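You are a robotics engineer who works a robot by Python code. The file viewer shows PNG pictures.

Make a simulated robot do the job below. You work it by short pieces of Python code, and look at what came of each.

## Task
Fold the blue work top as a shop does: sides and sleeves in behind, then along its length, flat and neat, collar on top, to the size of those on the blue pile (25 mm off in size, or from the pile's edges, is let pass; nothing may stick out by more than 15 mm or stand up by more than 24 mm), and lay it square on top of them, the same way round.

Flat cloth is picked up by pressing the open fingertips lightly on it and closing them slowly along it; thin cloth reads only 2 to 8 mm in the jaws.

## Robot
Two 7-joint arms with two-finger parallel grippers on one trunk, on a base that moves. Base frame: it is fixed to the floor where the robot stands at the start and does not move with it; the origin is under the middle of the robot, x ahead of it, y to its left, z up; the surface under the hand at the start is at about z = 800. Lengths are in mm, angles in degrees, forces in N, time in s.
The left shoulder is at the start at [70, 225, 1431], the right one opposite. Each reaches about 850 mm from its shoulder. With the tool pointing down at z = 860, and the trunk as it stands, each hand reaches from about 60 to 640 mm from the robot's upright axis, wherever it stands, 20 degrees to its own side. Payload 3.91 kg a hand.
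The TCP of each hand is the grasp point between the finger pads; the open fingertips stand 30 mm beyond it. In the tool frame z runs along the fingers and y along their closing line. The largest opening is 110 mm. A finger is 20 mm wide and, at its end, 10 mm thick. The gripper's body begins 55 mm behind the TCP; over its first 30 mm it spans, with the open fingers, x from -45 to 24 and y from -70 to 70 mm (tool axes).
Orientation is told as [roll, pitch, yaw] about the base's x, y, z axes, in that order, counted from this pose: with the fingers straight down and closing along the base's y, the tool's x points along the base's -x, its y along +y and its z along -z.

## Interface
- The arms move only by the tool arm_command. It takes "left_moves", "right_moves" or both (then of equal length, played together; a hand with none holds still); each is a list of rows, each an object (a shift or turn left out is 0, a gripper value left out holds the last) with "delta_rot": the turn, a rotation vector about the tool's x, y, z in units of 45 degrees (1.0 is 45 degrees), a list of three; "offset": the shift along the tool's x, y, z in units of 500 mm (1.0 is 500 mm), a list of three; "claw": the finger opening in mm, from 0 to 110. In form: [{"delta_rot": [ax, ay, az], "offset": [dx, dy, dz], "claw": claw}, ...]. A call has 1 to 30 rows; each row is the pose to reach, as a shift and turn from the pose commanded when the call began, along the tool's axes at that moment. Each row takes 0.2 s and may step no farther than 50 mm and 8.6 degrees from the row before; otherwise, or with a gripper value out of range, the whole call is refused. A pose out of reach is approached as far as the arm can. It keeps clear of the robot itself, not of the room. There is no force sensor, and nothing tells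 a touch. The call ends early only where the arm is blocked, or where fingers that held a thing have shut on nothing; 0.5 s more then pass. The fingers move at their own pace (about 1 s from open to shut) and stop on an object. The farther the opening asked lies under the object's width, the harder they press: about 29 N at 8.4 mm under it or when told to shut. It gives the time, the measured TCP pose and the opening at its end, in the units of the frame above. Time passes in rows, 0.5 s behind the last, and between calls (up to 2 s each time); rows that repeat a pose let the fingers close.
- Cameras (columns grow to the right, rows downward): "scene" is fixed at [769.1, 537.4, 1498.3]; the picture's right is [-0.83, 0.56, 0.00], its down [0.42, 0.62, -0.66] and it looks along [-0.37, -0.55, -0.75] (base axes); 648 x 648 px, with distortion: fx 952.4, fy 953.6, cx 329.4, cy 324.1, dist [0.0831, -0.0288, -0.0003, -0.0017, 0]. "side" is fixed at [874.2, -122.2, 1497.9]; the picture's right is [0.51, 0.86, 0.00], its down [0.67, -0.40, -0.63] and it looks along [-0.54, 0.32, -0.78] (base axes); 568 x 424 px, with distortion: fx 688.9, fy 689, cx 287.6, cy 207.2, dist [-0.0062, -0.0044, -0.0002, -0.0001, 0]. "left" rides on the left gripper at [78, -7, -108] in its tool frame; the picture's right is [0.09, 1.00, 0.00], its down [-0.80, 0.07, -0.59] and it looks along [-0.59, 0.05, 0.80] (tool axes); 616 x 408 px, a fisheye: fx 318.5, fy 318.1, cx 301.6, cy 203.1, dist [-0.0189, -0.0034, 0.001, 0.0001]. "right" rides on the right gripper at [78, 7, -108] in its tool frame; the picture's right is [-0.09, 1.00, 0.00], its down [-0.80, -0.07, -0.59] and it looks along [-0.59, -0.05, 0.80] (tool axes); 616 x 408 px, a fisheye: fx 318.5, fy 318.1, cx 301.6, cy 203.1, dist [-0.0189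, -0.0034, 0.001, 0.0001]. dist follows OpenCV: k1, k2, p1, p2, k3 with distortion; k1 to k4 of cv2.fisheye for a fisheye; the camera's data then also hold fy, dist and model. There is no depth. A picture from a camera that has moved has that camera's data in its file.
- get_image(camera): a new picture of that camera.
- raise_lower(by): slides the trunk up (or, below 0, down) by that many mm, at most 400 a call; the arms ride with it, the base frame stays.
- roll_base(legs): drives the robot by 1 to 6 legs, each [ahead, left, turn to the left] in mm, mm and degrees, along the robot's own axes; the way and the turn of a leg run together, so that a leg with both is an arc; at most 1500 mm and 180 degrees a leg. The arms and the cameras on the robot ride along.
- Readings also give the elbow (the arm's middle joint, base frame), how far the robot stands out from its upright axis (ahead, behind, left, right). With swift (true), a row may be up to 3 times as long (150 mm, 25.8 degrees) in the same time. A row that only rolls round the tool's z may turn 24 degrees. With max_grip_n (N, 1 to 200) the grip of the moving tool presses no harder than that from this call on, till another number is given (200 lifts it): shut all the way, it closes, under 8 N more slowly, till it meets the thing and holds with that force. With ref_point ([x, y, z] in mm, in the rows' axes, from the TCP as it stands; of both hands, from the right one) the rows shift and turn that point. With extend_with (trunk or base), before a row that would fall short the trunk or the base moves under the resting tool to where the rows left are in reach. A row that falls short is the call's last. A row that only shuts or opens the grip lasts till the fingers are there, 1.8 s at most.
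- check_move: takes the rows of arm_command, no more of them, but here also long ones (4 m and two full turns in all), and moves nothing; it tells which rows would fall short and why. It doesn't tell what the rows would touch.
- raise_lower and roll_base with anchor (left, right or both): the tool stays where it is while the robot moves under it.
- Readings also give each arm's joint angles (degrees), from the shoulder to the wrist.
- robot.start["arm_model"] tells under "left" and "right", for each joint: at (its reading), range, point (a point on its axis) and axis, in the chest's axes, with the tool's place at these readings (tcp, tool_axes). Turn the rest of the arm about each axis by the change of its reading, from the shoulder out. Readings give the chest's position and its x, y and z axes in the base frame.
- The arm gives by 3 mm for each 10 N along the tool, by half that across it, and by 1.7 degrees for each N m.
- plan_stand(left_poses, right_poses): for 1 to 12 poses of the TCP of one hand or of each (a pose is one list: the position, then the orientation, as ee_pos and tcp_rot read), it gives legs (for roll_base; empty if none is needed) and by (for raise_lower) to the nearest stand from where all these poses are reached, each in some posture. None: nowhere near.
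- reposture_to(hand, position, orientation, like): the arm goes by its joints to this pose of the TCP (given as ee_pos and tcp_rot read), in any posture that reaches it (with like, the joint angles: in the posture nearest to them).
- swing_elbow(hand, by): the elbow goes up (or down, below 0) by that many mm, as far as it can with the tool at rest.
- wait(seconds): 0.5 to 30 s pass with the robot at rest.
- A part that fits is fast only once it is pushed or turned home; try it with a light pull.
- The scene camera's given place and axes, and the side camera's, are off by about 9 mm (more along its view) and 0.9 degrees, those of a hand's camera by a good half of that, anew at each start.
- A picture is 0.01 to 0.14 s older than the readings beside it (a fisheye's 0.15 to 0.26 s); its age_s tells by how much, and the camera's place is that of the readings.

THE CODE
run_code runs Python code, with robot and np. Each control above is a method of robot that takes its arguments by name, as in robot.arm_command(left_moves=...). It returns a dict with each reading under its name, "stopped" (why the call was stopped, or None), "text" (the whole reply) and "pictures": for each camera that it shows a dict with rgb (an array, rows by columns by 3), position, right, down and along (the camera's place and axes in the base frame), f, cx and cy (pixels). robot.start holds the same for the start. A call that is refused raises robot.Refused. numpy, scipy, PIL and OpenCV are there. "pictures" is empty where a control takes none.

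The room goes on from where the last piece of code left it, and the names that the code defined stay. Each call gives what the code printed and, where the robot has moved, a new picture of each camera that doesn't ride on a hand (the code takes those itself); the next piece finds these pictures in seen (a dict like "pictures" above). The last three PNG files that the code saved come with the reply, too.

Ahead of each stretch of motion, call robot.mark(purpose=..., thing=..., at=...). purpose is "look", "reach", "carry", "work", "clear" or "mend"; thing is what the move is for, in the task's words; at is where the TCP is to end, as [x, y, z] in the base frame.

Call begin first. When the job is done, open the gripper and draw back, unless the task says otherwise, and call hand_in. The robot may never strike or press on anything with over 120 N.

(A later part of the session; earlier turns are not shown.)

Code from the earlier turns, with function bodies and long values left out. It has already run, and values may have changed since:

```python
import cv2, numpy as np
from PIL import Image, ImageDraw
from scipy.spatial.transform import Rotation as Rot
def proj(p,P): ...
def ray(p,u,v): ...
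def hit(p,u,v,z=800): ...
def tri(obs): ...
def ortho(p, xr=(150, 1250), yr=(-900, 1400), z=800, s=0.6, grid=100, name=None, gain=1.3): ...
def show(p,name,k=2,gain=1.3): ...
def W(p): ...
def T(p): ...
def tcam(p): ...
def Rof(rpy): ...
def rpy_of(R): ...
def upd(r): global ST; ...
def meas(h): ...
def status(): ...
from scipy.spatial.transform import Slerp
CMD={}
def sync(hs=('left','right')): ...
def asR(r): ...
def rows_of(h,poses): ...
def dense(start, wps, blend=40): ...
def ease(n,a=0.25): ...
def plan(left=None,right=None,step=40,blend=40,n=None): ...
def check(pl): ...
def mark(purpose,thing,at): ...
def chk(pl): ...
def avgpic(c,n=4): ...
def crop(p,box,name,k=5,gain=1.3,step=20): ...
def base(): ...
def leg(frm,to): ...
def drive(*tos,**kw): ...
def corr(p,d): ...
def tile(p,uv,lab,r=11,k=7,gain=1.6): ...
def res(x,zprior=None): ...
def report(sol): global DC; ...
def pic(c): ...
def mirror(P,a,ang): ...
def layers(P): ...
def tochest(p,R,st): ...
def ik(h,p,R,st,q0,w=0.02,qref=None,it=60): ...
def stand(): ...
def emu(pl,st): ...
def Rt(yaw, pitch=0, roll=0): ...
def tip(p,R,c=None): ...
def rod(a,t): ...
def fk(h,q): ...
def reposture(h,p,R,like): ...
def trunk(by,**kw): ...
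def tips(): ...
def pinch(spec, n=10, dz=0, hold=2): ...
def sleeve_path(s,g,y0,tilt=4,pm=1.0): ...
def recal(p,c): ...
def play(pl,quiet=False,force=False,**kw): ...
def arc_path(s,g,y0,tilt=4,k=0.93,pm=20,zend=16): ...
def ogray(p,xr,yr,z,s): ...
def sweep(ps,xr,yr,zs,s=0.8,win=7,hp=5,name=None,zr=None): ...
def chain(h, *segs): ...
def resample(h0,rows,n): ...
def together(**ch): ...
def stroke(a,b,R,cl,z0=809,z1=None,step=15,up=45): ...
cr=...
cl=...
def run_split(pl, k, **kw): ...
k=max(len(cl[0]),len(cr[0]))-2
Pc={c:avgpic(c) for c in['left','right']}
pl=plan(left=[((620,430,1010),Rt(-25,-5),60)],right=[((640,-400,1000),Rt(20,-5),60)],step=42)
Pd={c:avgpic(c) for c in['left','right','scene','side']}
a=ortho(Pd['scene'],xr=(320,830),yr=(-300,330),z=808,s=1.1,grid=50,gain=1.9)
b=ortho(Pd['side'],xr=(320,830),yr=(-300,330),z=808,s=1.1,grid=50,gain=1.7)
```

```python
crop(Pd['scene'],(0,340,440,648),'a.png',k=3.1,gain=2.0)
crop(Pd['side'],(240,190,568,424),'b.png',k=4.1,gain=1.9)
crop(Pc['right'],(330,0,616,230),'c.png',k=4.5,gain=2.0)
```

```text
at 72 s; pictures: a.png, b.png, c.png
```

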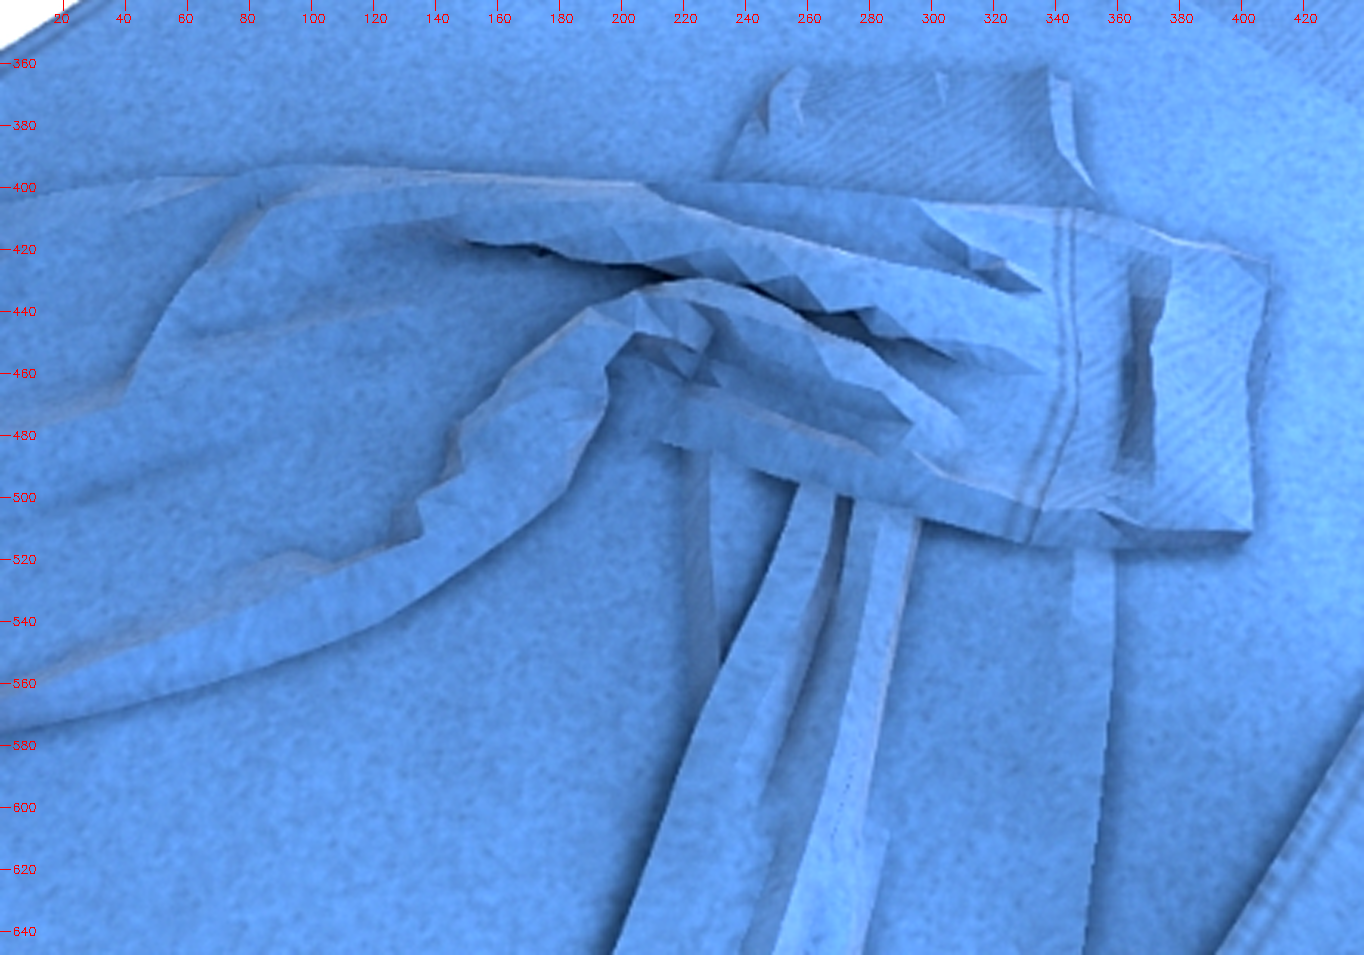

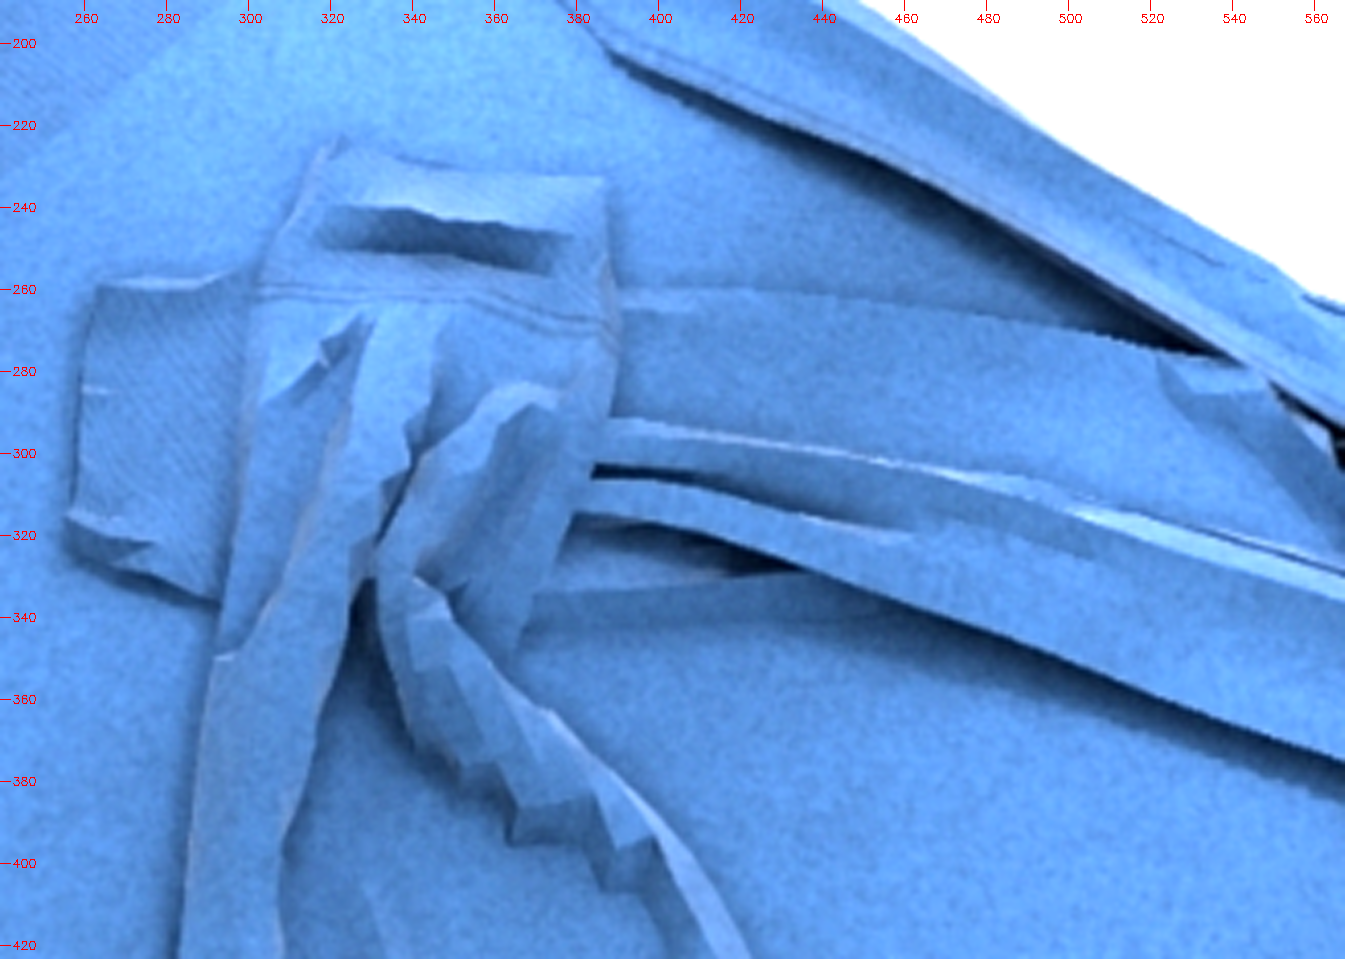

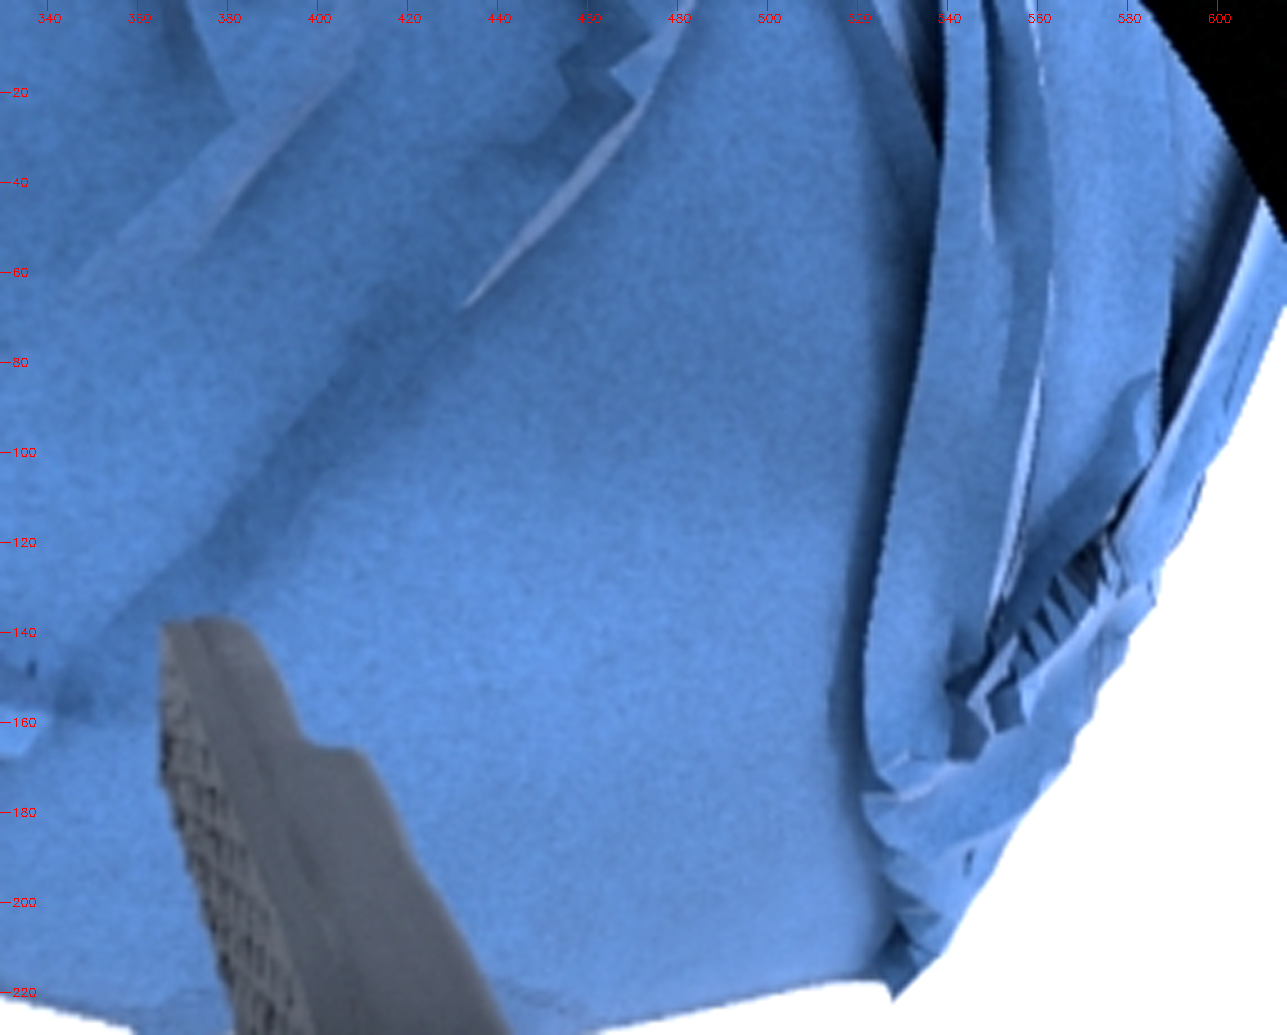

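```python
S,D=Pd['scene'],Pd['side']
for a,b in[((205,447),(340,330)),((225,430),(331,325)),((190,438),(336,352)),((150,417),(318,372)),((310,480),(375,287)),((135,512),(386,407))]:
    X,e=tri([(S,*a),(D,*b)]);print(a,b,np.round(X,1),e)
sync()
cr=chain('right',('go',[((600,-200,950),Rt(30,-5),36)],42),*stroke((586,-46),(662,10),Rt(36,0),30,813,812),('go',[((640,-60,930),Rt(20,-5),40),((600,-200,950),Rt(10,-5),50)],42))
cr=chain('right',('go',[((600,-200,940),Rt(30,-5),36),tip((582,-50,862),Rt(36),30),tip((586,-46,814),Rt(36),30)],42),stroke((586,-46),(662,10),Rt(36,0),30,813,812)[1])
pl={'right':sum(cr,[])};print(len(pl['right']),chk(pl))
```

```text
(205, 447) (340, 330) [609.4 -41.5 833. ] [array([ 6.1, -6.5]), array([4.2, 5.3])]
(225, 430) (331, 325) [591.9 -41.5 831. ] [array([ 1.3, -1.4]), array([0.9, 1.2])]
(190, 438) (336, 352) [615.3 -60.  826.9] [array([ 0.9, -0.9]), array([0.6, 0.8])]
(150, 417) (318, 372) [623.2 -94.9 837.3] [array([ 3.6, -3.6]), array([2.6, 3.2])]
(310, 480) (375, 287) [583.6  39.1 817.7] [array([-4.8,  5.1]), array([-2.9, -3.9])]
(135, 512) (386, 407) [684.8 -58.4 797.2] [array([-0.9,  0.8]), array([-0.6, -0.7])]
22 every row is in reach
at 72 s; pictures: scene, side
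```

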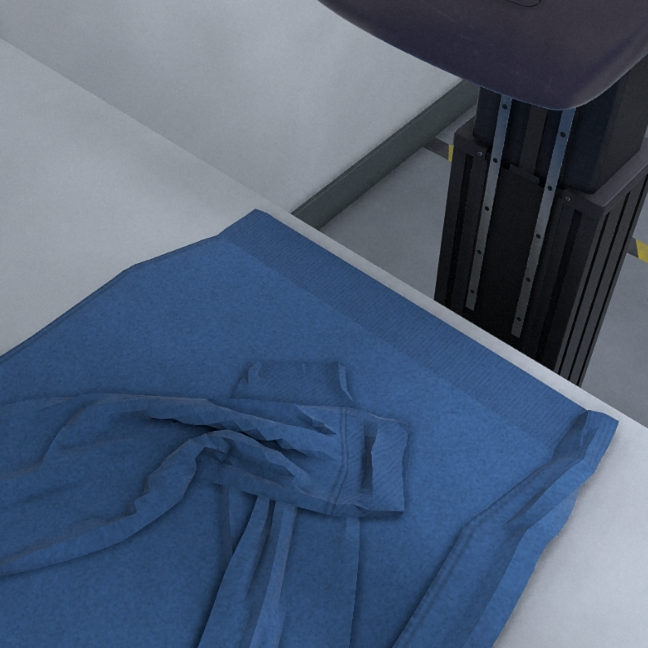

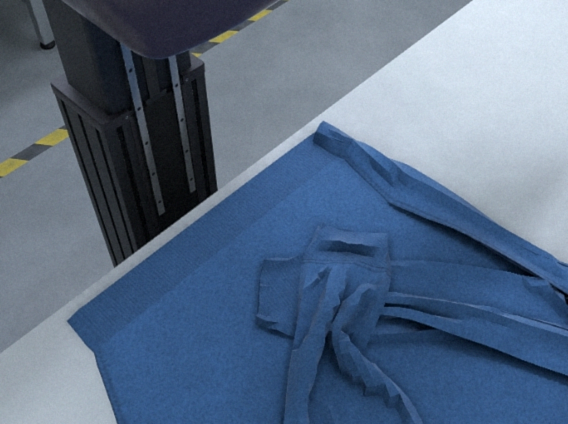

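```python
cr=chain('right',('go',[((600,-200,940),Rt(30,-5),36),tip((583,-49,865),Rt(36),30),tip((587,-46,817),Rt(36),30)],42),stroke((587,-46),(662,9),Rt(36,0),30,816,813)[1])
pl={'right':sum(cr,[])}
mark('mend','right sleeve of the blue work top',(662,9,843))
play(pl)
Pe={c:avgpic(c) for c in['right','scene']}
show(Pe['right'],'a.png',gain=1.8);crop(Pe['scene'],(0,340,440,648),'b.png',k=3.1,gain=2.0)
```

```text
left [ 619.5  431.5 1009.9] [ -0.1  -5.  -24.9] grip 59.8 q [85.3, 103.7, -93.4, 125.2, -77.7, -3.3, 86.2] elbow [ 326.  531. 1312.]
right [670.6  15.4 873.5] [-0.2 -0.1 35.9] grip 29.6 q [77.1, 10.9, -108.7, 95.9, -70.1, -15.2, 138.4] elbow [ 664. -256. 1236.]
t 77.5 base [306.5  13.2] 0.0 chest z 1308.9 stopped None
at 77 s; pictures: scene, side, a.png, b.png
```

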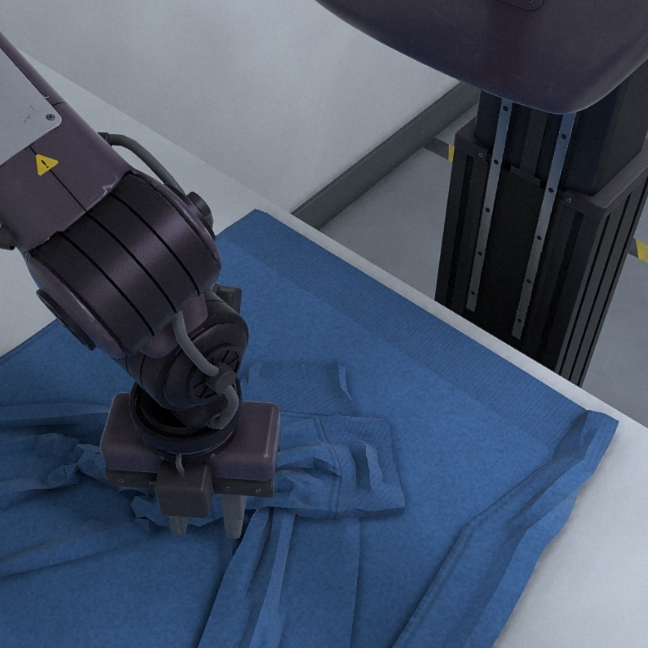

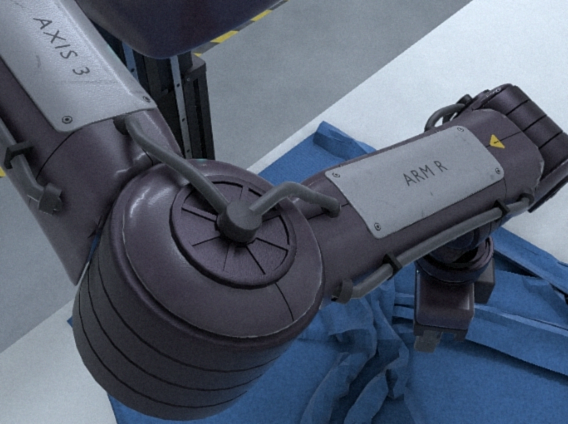

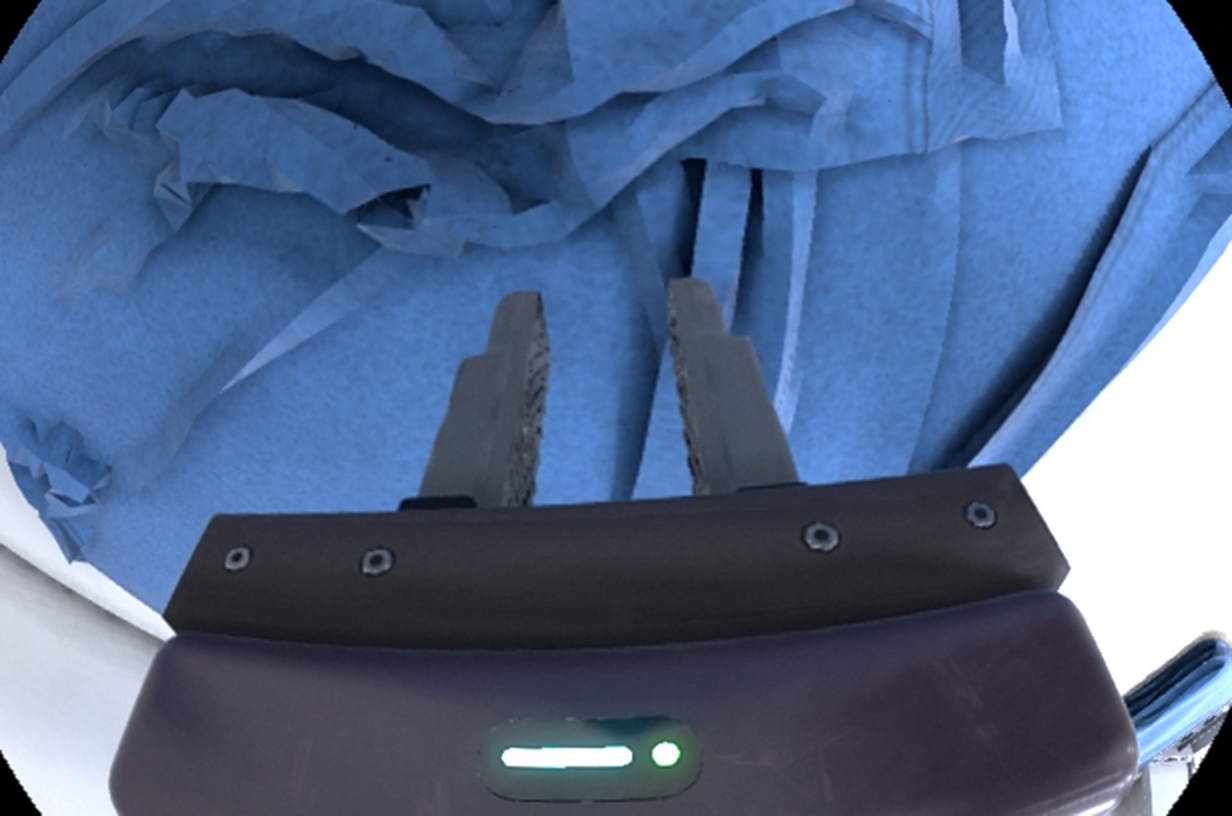

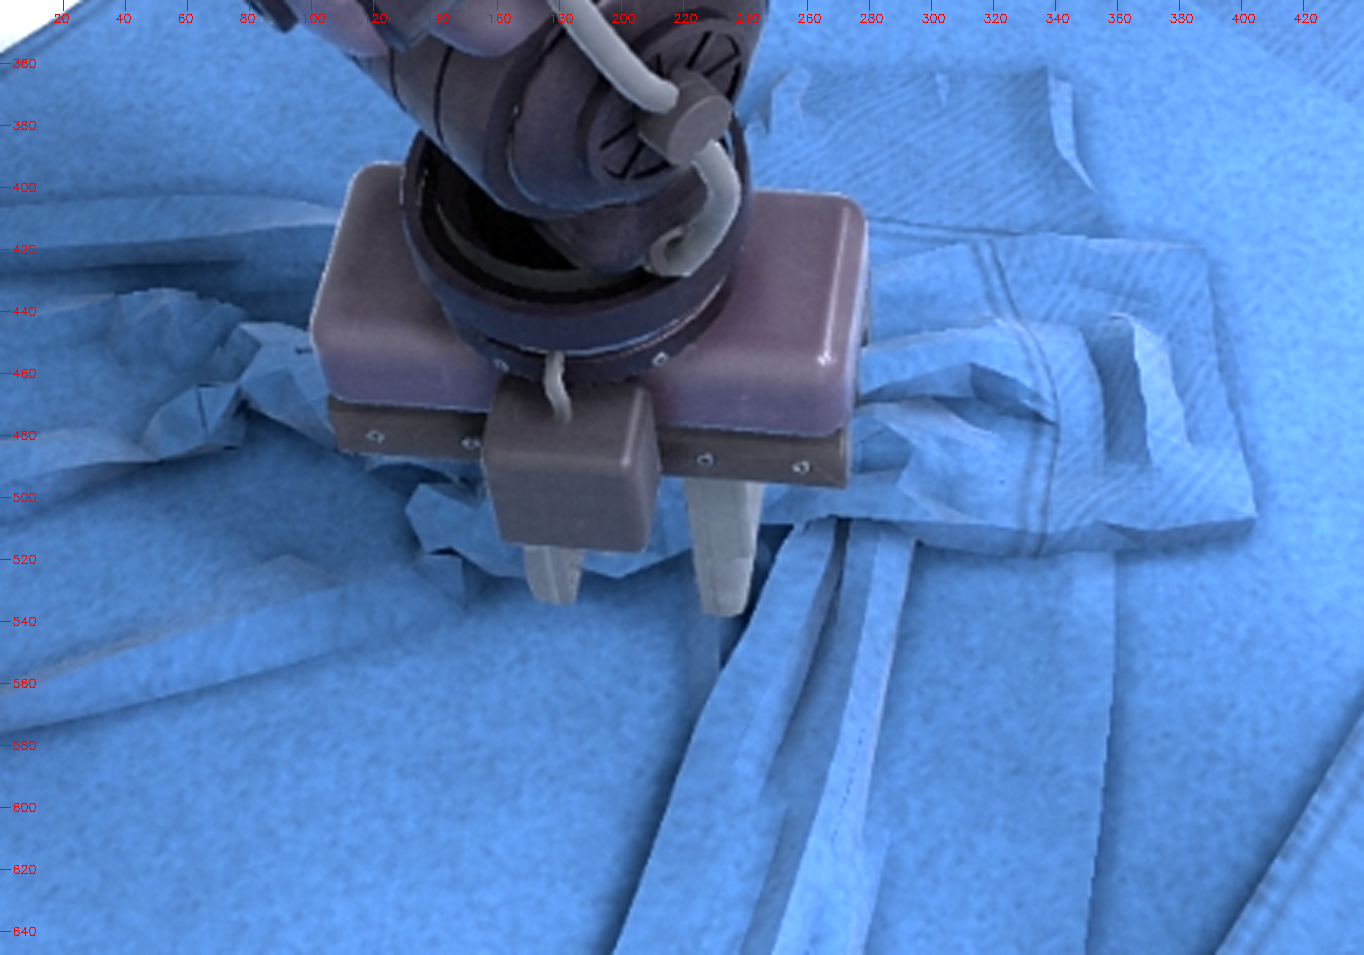

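```python
sync()
for yl in(-145,20,10):
    pl=plan(left=[((560,260,960),Rt((yl-25)/2 if yl>0 else -100,-3),50),tip((530,85,880),Rt(yl),50)],right=[((740,-50,930),Rt(0,-5),44),tip((830,-112,880),Rt(-29,-5),44)],step=42)
    t=chk(pl);print(yl,len(pl['left']),t)
    ext={'left':pl['left']+[tip((530,85,805),Rt(yl)),tip((490,85,880),Rt(yl)),tip((440,140,806),Rt(yl))],'right':pl['right']+[tip((830,-112,805),Rt(-29,-5)),tip((860,-125,880),Rt(-29,-5)),tip((900,-70,806),Rt(-29,-5))]}
    print('   ',chk(ext))
```

```text
-145 21 every row is in reach
    every row is in reach
20 12 left hand would fall short: row 8, 9, 10, 11, 12 (row 8: joint 4, 5, 7 at its end (1 is at the shoulder); short by 16.0 mm and 2.0 degrees; another posture of the arm reaches the last pose; with extend_with the robot looks for a place from which the rows are in reach)
    left hand would fall short: row 8, 9, 10, 11, 12, 13, 14, 15 (row 8: joint 4, 5, 7 at its end (1 is at the shoulder); short by 16.0 mm and 2.0 degrees; another posture of the arm reaches the last pose; with extend_with the robot looks for a place from which the rows are in reach)
10 12 left hand would fall short: row 9, 10, 11, 12 (row 9: joint 5, 7 at its end (1 is at the shoulder); short by 35.0 mm and 3.0 degrees; another posture of the arm reaches the last pose; with extend_with the robot looks for a place from which the rows are in reach)
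    left hand would fall short: row 9, 10, 11, 12, 13, 14, 15 (row 9: joint 5, 7 at its end (1 is at the shoulder); short by 35.0 mm and 3.0 degrees; another posture of the arm reaches the last pose; with extend_with the robot looks for a place from which the rows are in reach)
at 77 s; pictures: scene, side
```

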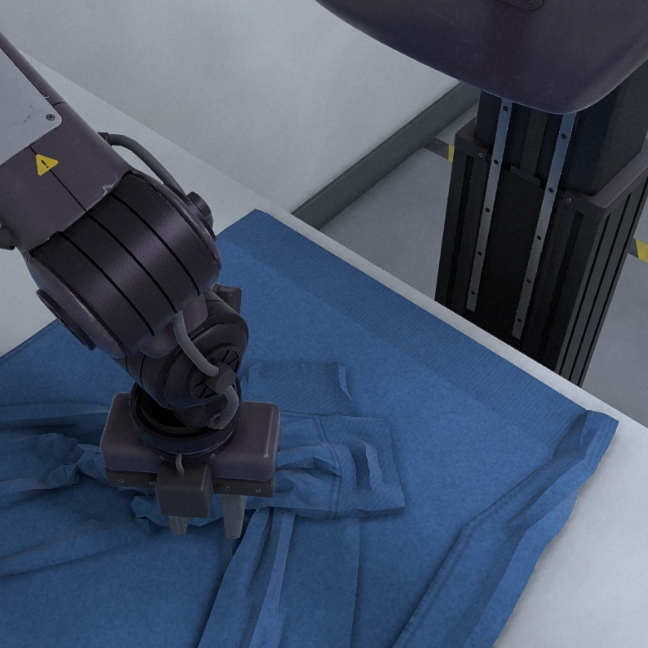

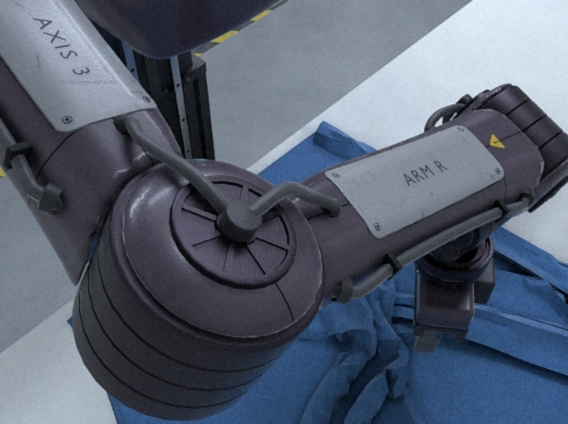

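```python
pl=plan(left=[((560,260,960),Rt(-100,-3),50),tip((532,85,875),Rt(-145),50)],right=[((740,-50,930),Rt(0,-5),44),tip((825,-108,875),Rt(-29,-5),44)],step=42)
mark('mend','right sleeve of the blue work top',(532,85,905))
play(pl)
Pf={c:avgpic(c) for c in['left','right','scene','side']}
a=ortho(Pf['left'],xr=(420,680),yr=(-60,200),z=809,s=2.6,grid=20,gain=1.9);b=ortho(Pf['right'],xr=(720,980),yr=(-270,-10),z=809,s=2.6,grid=20,gain=1.9)
Image.fromarray(np.hstack([a,b])).save('a.png');show(Pf['left'],'b.png',gain=1.8);show(Pf['right'],'c.png',gain=1.8)
```

```text
left [530.8  84.7 905.9] [   0.    -0.2 -145.1] grip 49.8 q [81.8, 21.3, -118.3, 130.6, -70.1, -26.0, 51.7] elbow [ 660.  325. 1260.]
right [ 823.4 -106.9  905.6] [  0.   -4.6 -28.9] grip 43.3 q [77.1, 25.2, -97.2, 80.2, -74.8, -14.1, 173.1] elbow [ 648. -327. 1245.]
t 82.8 base [306.5  13.2] 0.0 chest z 1309.9 stopped None
at 83 s; pictures: scene, side, a.png, b.png, c.png
```

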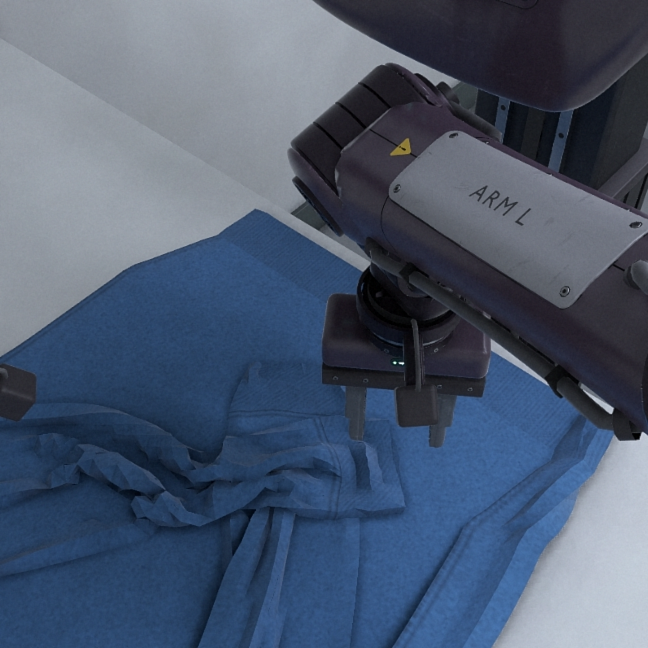

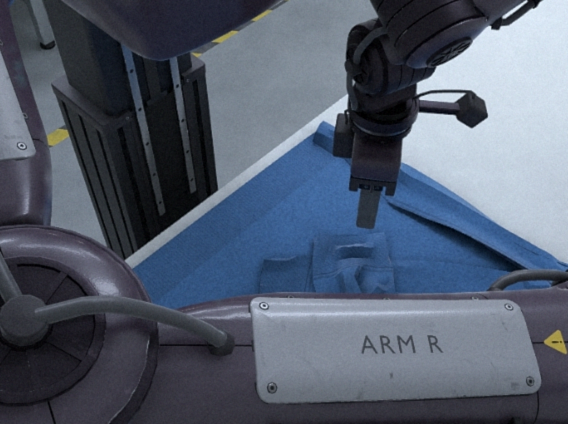

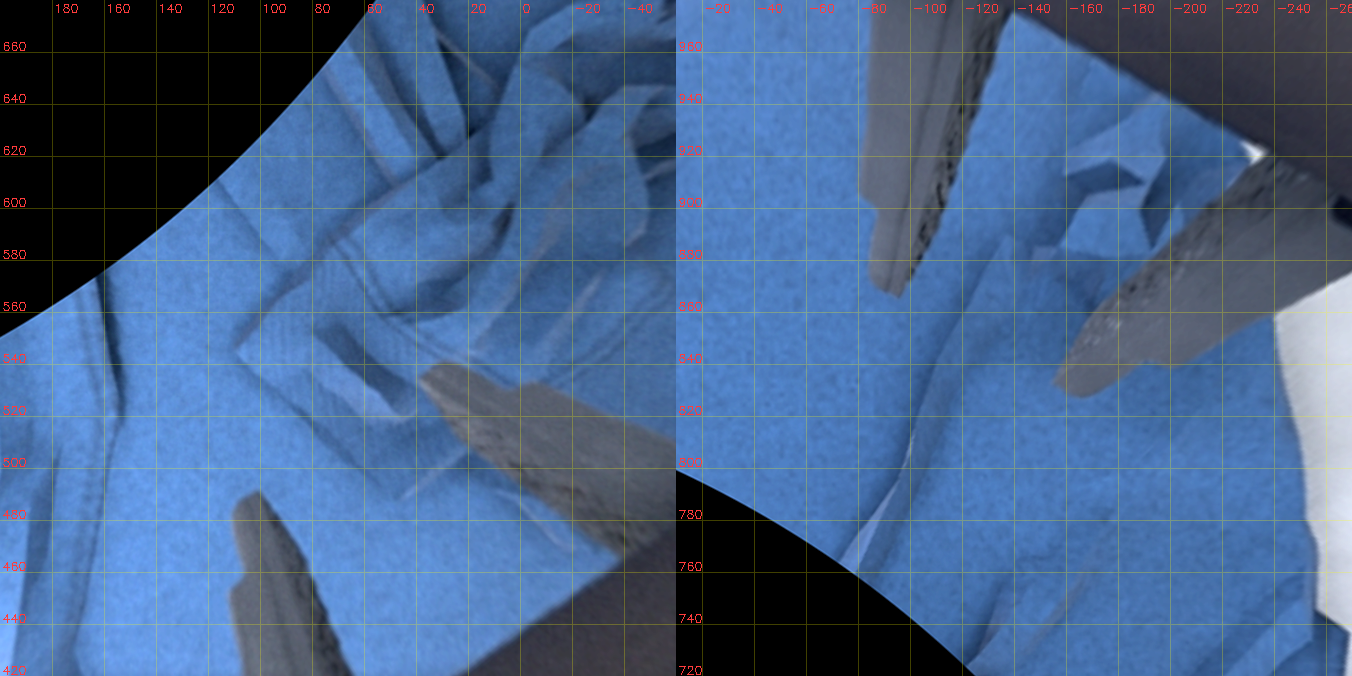

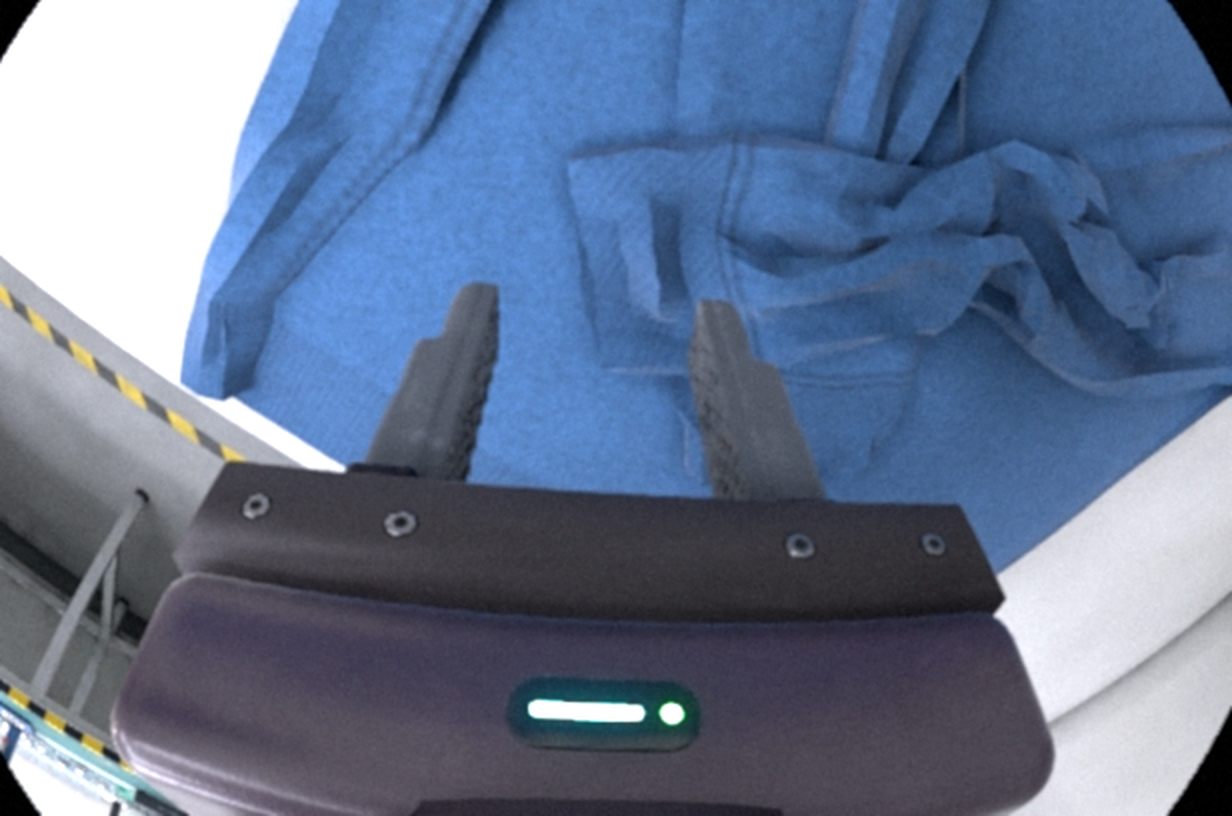

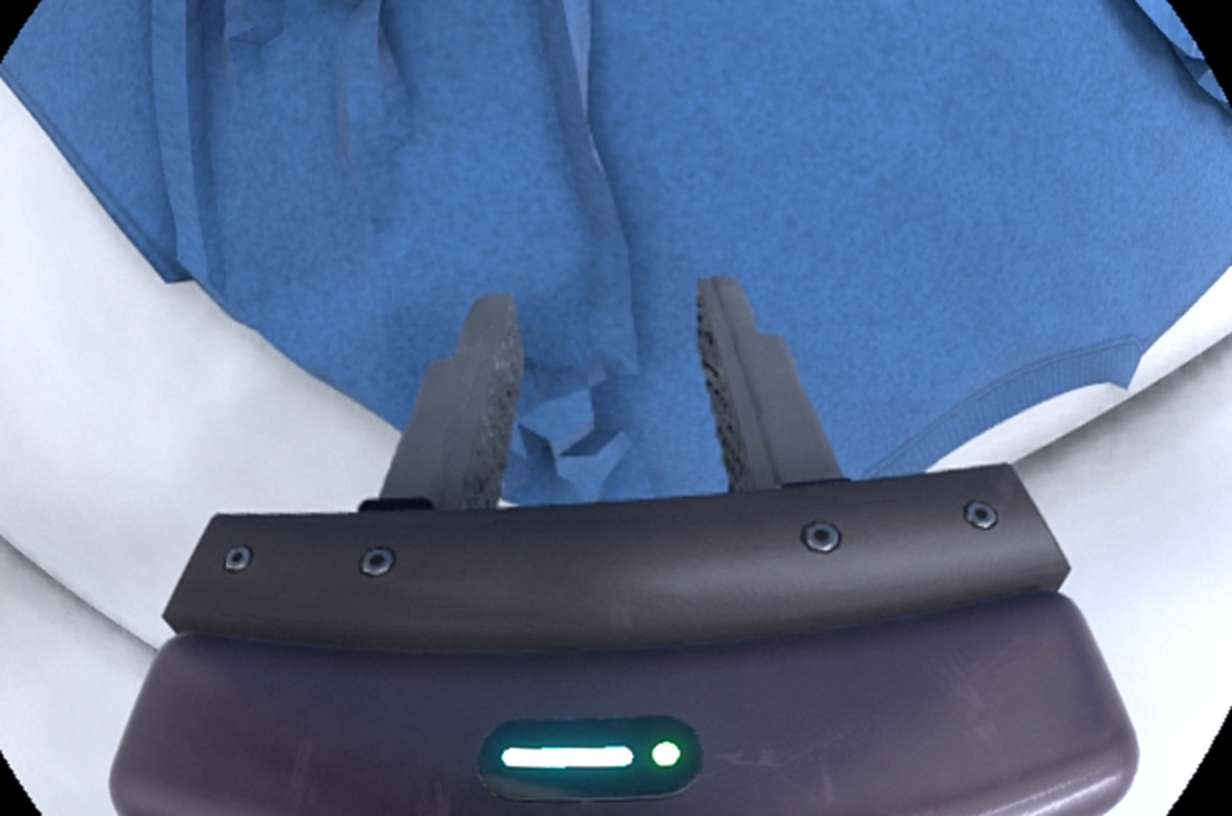

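```python
sync()
RL=Rt(-132,0,-4);RR=Rt(-20,-3)
for y in(-30,30): print(np.round((RL@np.array([0,y,0])),1))
pl=plan(left=[tip((536.6,75.6,825),RL,50),tip((536.6,75.6,806.2),RL,50)],right=[tip((842.5,-130,825),RR,44),tip((842.5,-130,805.2),RR,44)],step=20,blend=10)
print(chk(pl))
```

```text
[-22.2  20.    2.1]
[ 22.2 -20.   -2.1]
every row is in reach
at 83 s; pictures: scene, side
```

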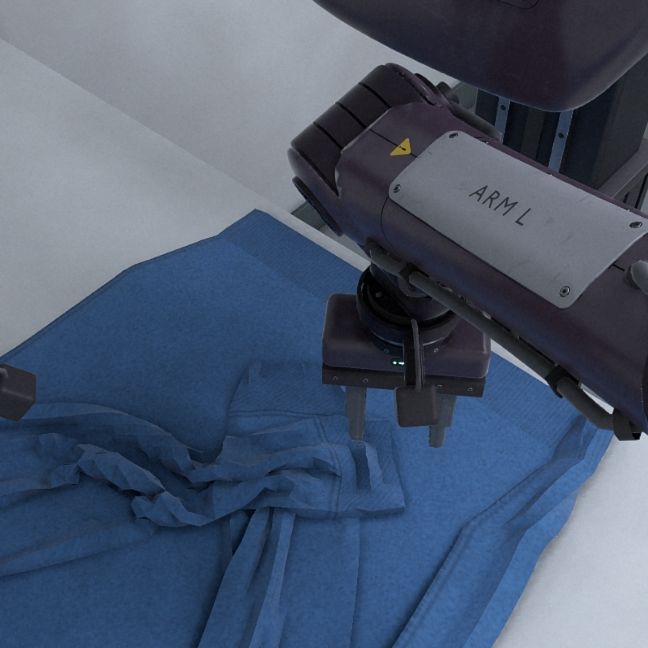

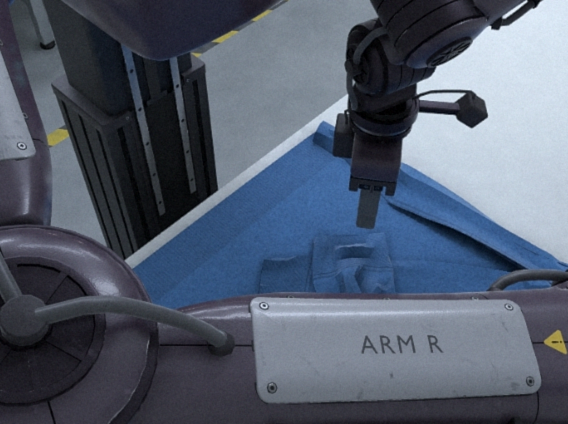

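```python
RL=Rt(-132,0,4)
pl=plan(left=[tip((536.6,75.6,825),RL,50),tip((536.6,75.6,806.2),RL,50)],right=[tip((842.5,-130,825),RR,44),tip((842.5,-130,805.2),RR,44)],step=20,blend=10)
play(pl,quiet=True);tips()
for h,zt in(('left',806.2),('right',805.2)):
    p,R=meas(h);e=(p+30*R[:,2])[2]-zt;print(h,e)
show(pic('left'),'a.png',gain=1.8);show(pic('right'),'b.png',gain=1.8)
```

```text
left tip [536.7  75.6 806.6] cmd err [-0.2 -0.   0.4] grip 49.8
right tip [ 842.6 -129.7  805.6] cmd err [0.1 0.4 0.4] grip 43.3
left 0.38882745376520234
right 0.44129647714873954
at 85 s; pictures: scene, side, a.png, b.png
```

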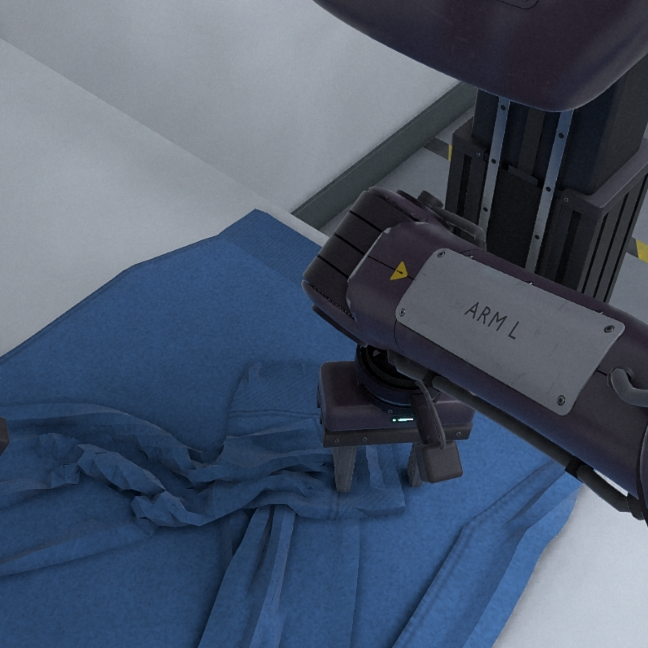

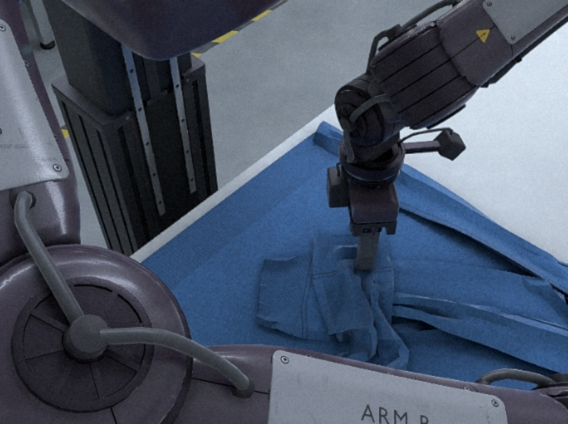

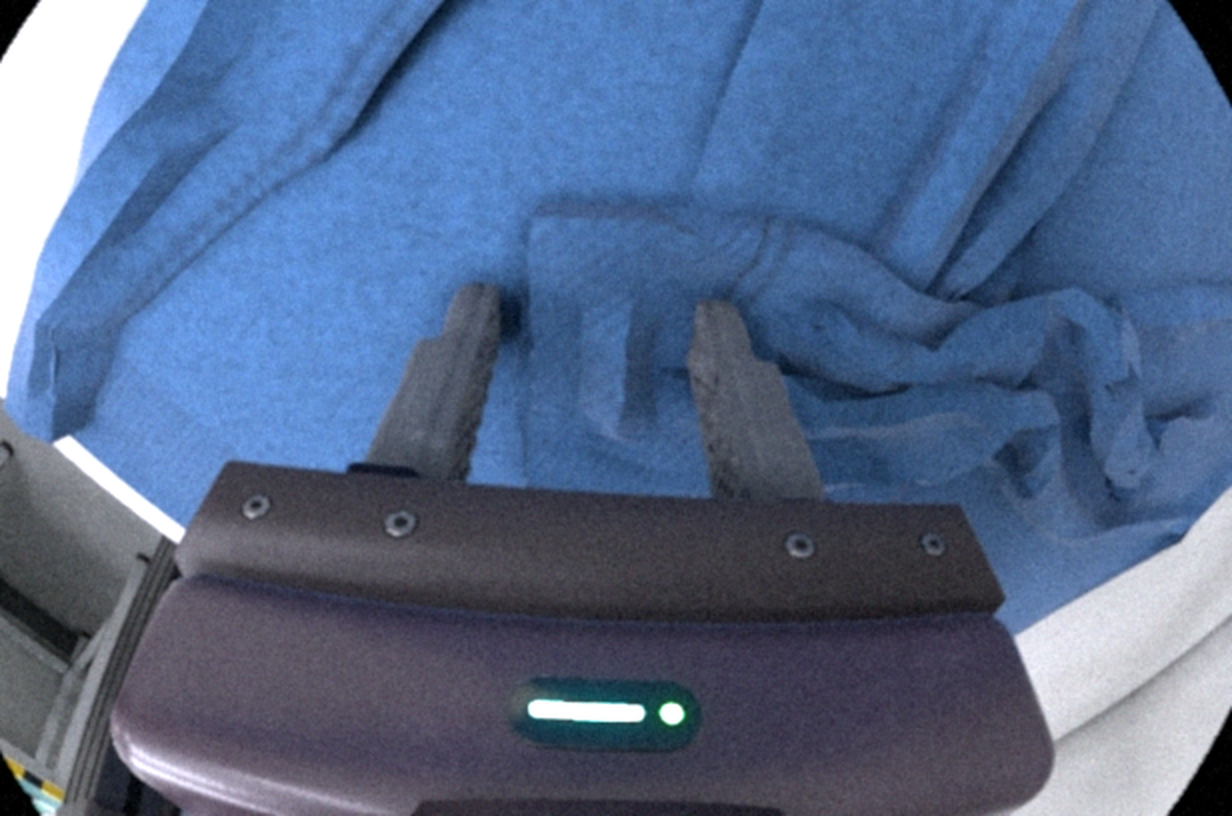

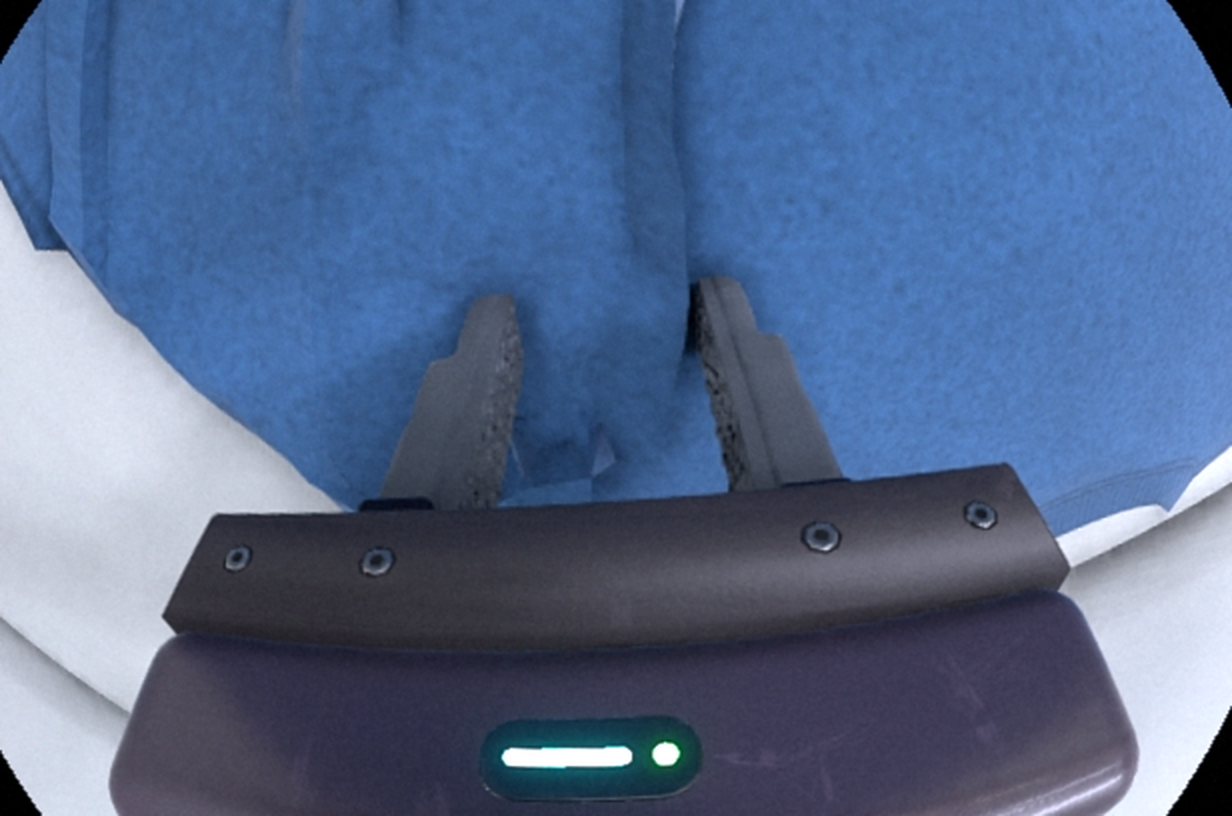

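```python
play(pinch({'left':1,'right':-1},n=8,dz=-1.0,hold=1),quiet=True);tips()
pl=plan(left=[(CMD['left'][0]+[-6,5,40],None)],right=[(CMD['right'][0]+[4,3,40],None)],n=3)
play(pl,quiet=True);tips()
show(pic('left'),'a.png',gain=1.8);show(pic('right'),'b.png',gain=1.8)
```

```text
left tip [553.4  60.7 807.3] cmd err [0.1 0.1 0.5] grip 3.5
right tip [ 835.7 -147.6  804.9] cmd err [-0.3  0.9  0.7] grip 4.3
left tip [547.6  64.9 847.3] cmd err [ 0.3 -0.6  0.5] grip 3.5
right tip [ 838.9 -145.8  844.3] cmd err [-1.1 -0.3  0. ] grip 4.3
at 88 s; pictures: scene, side, a.png, b.png
```

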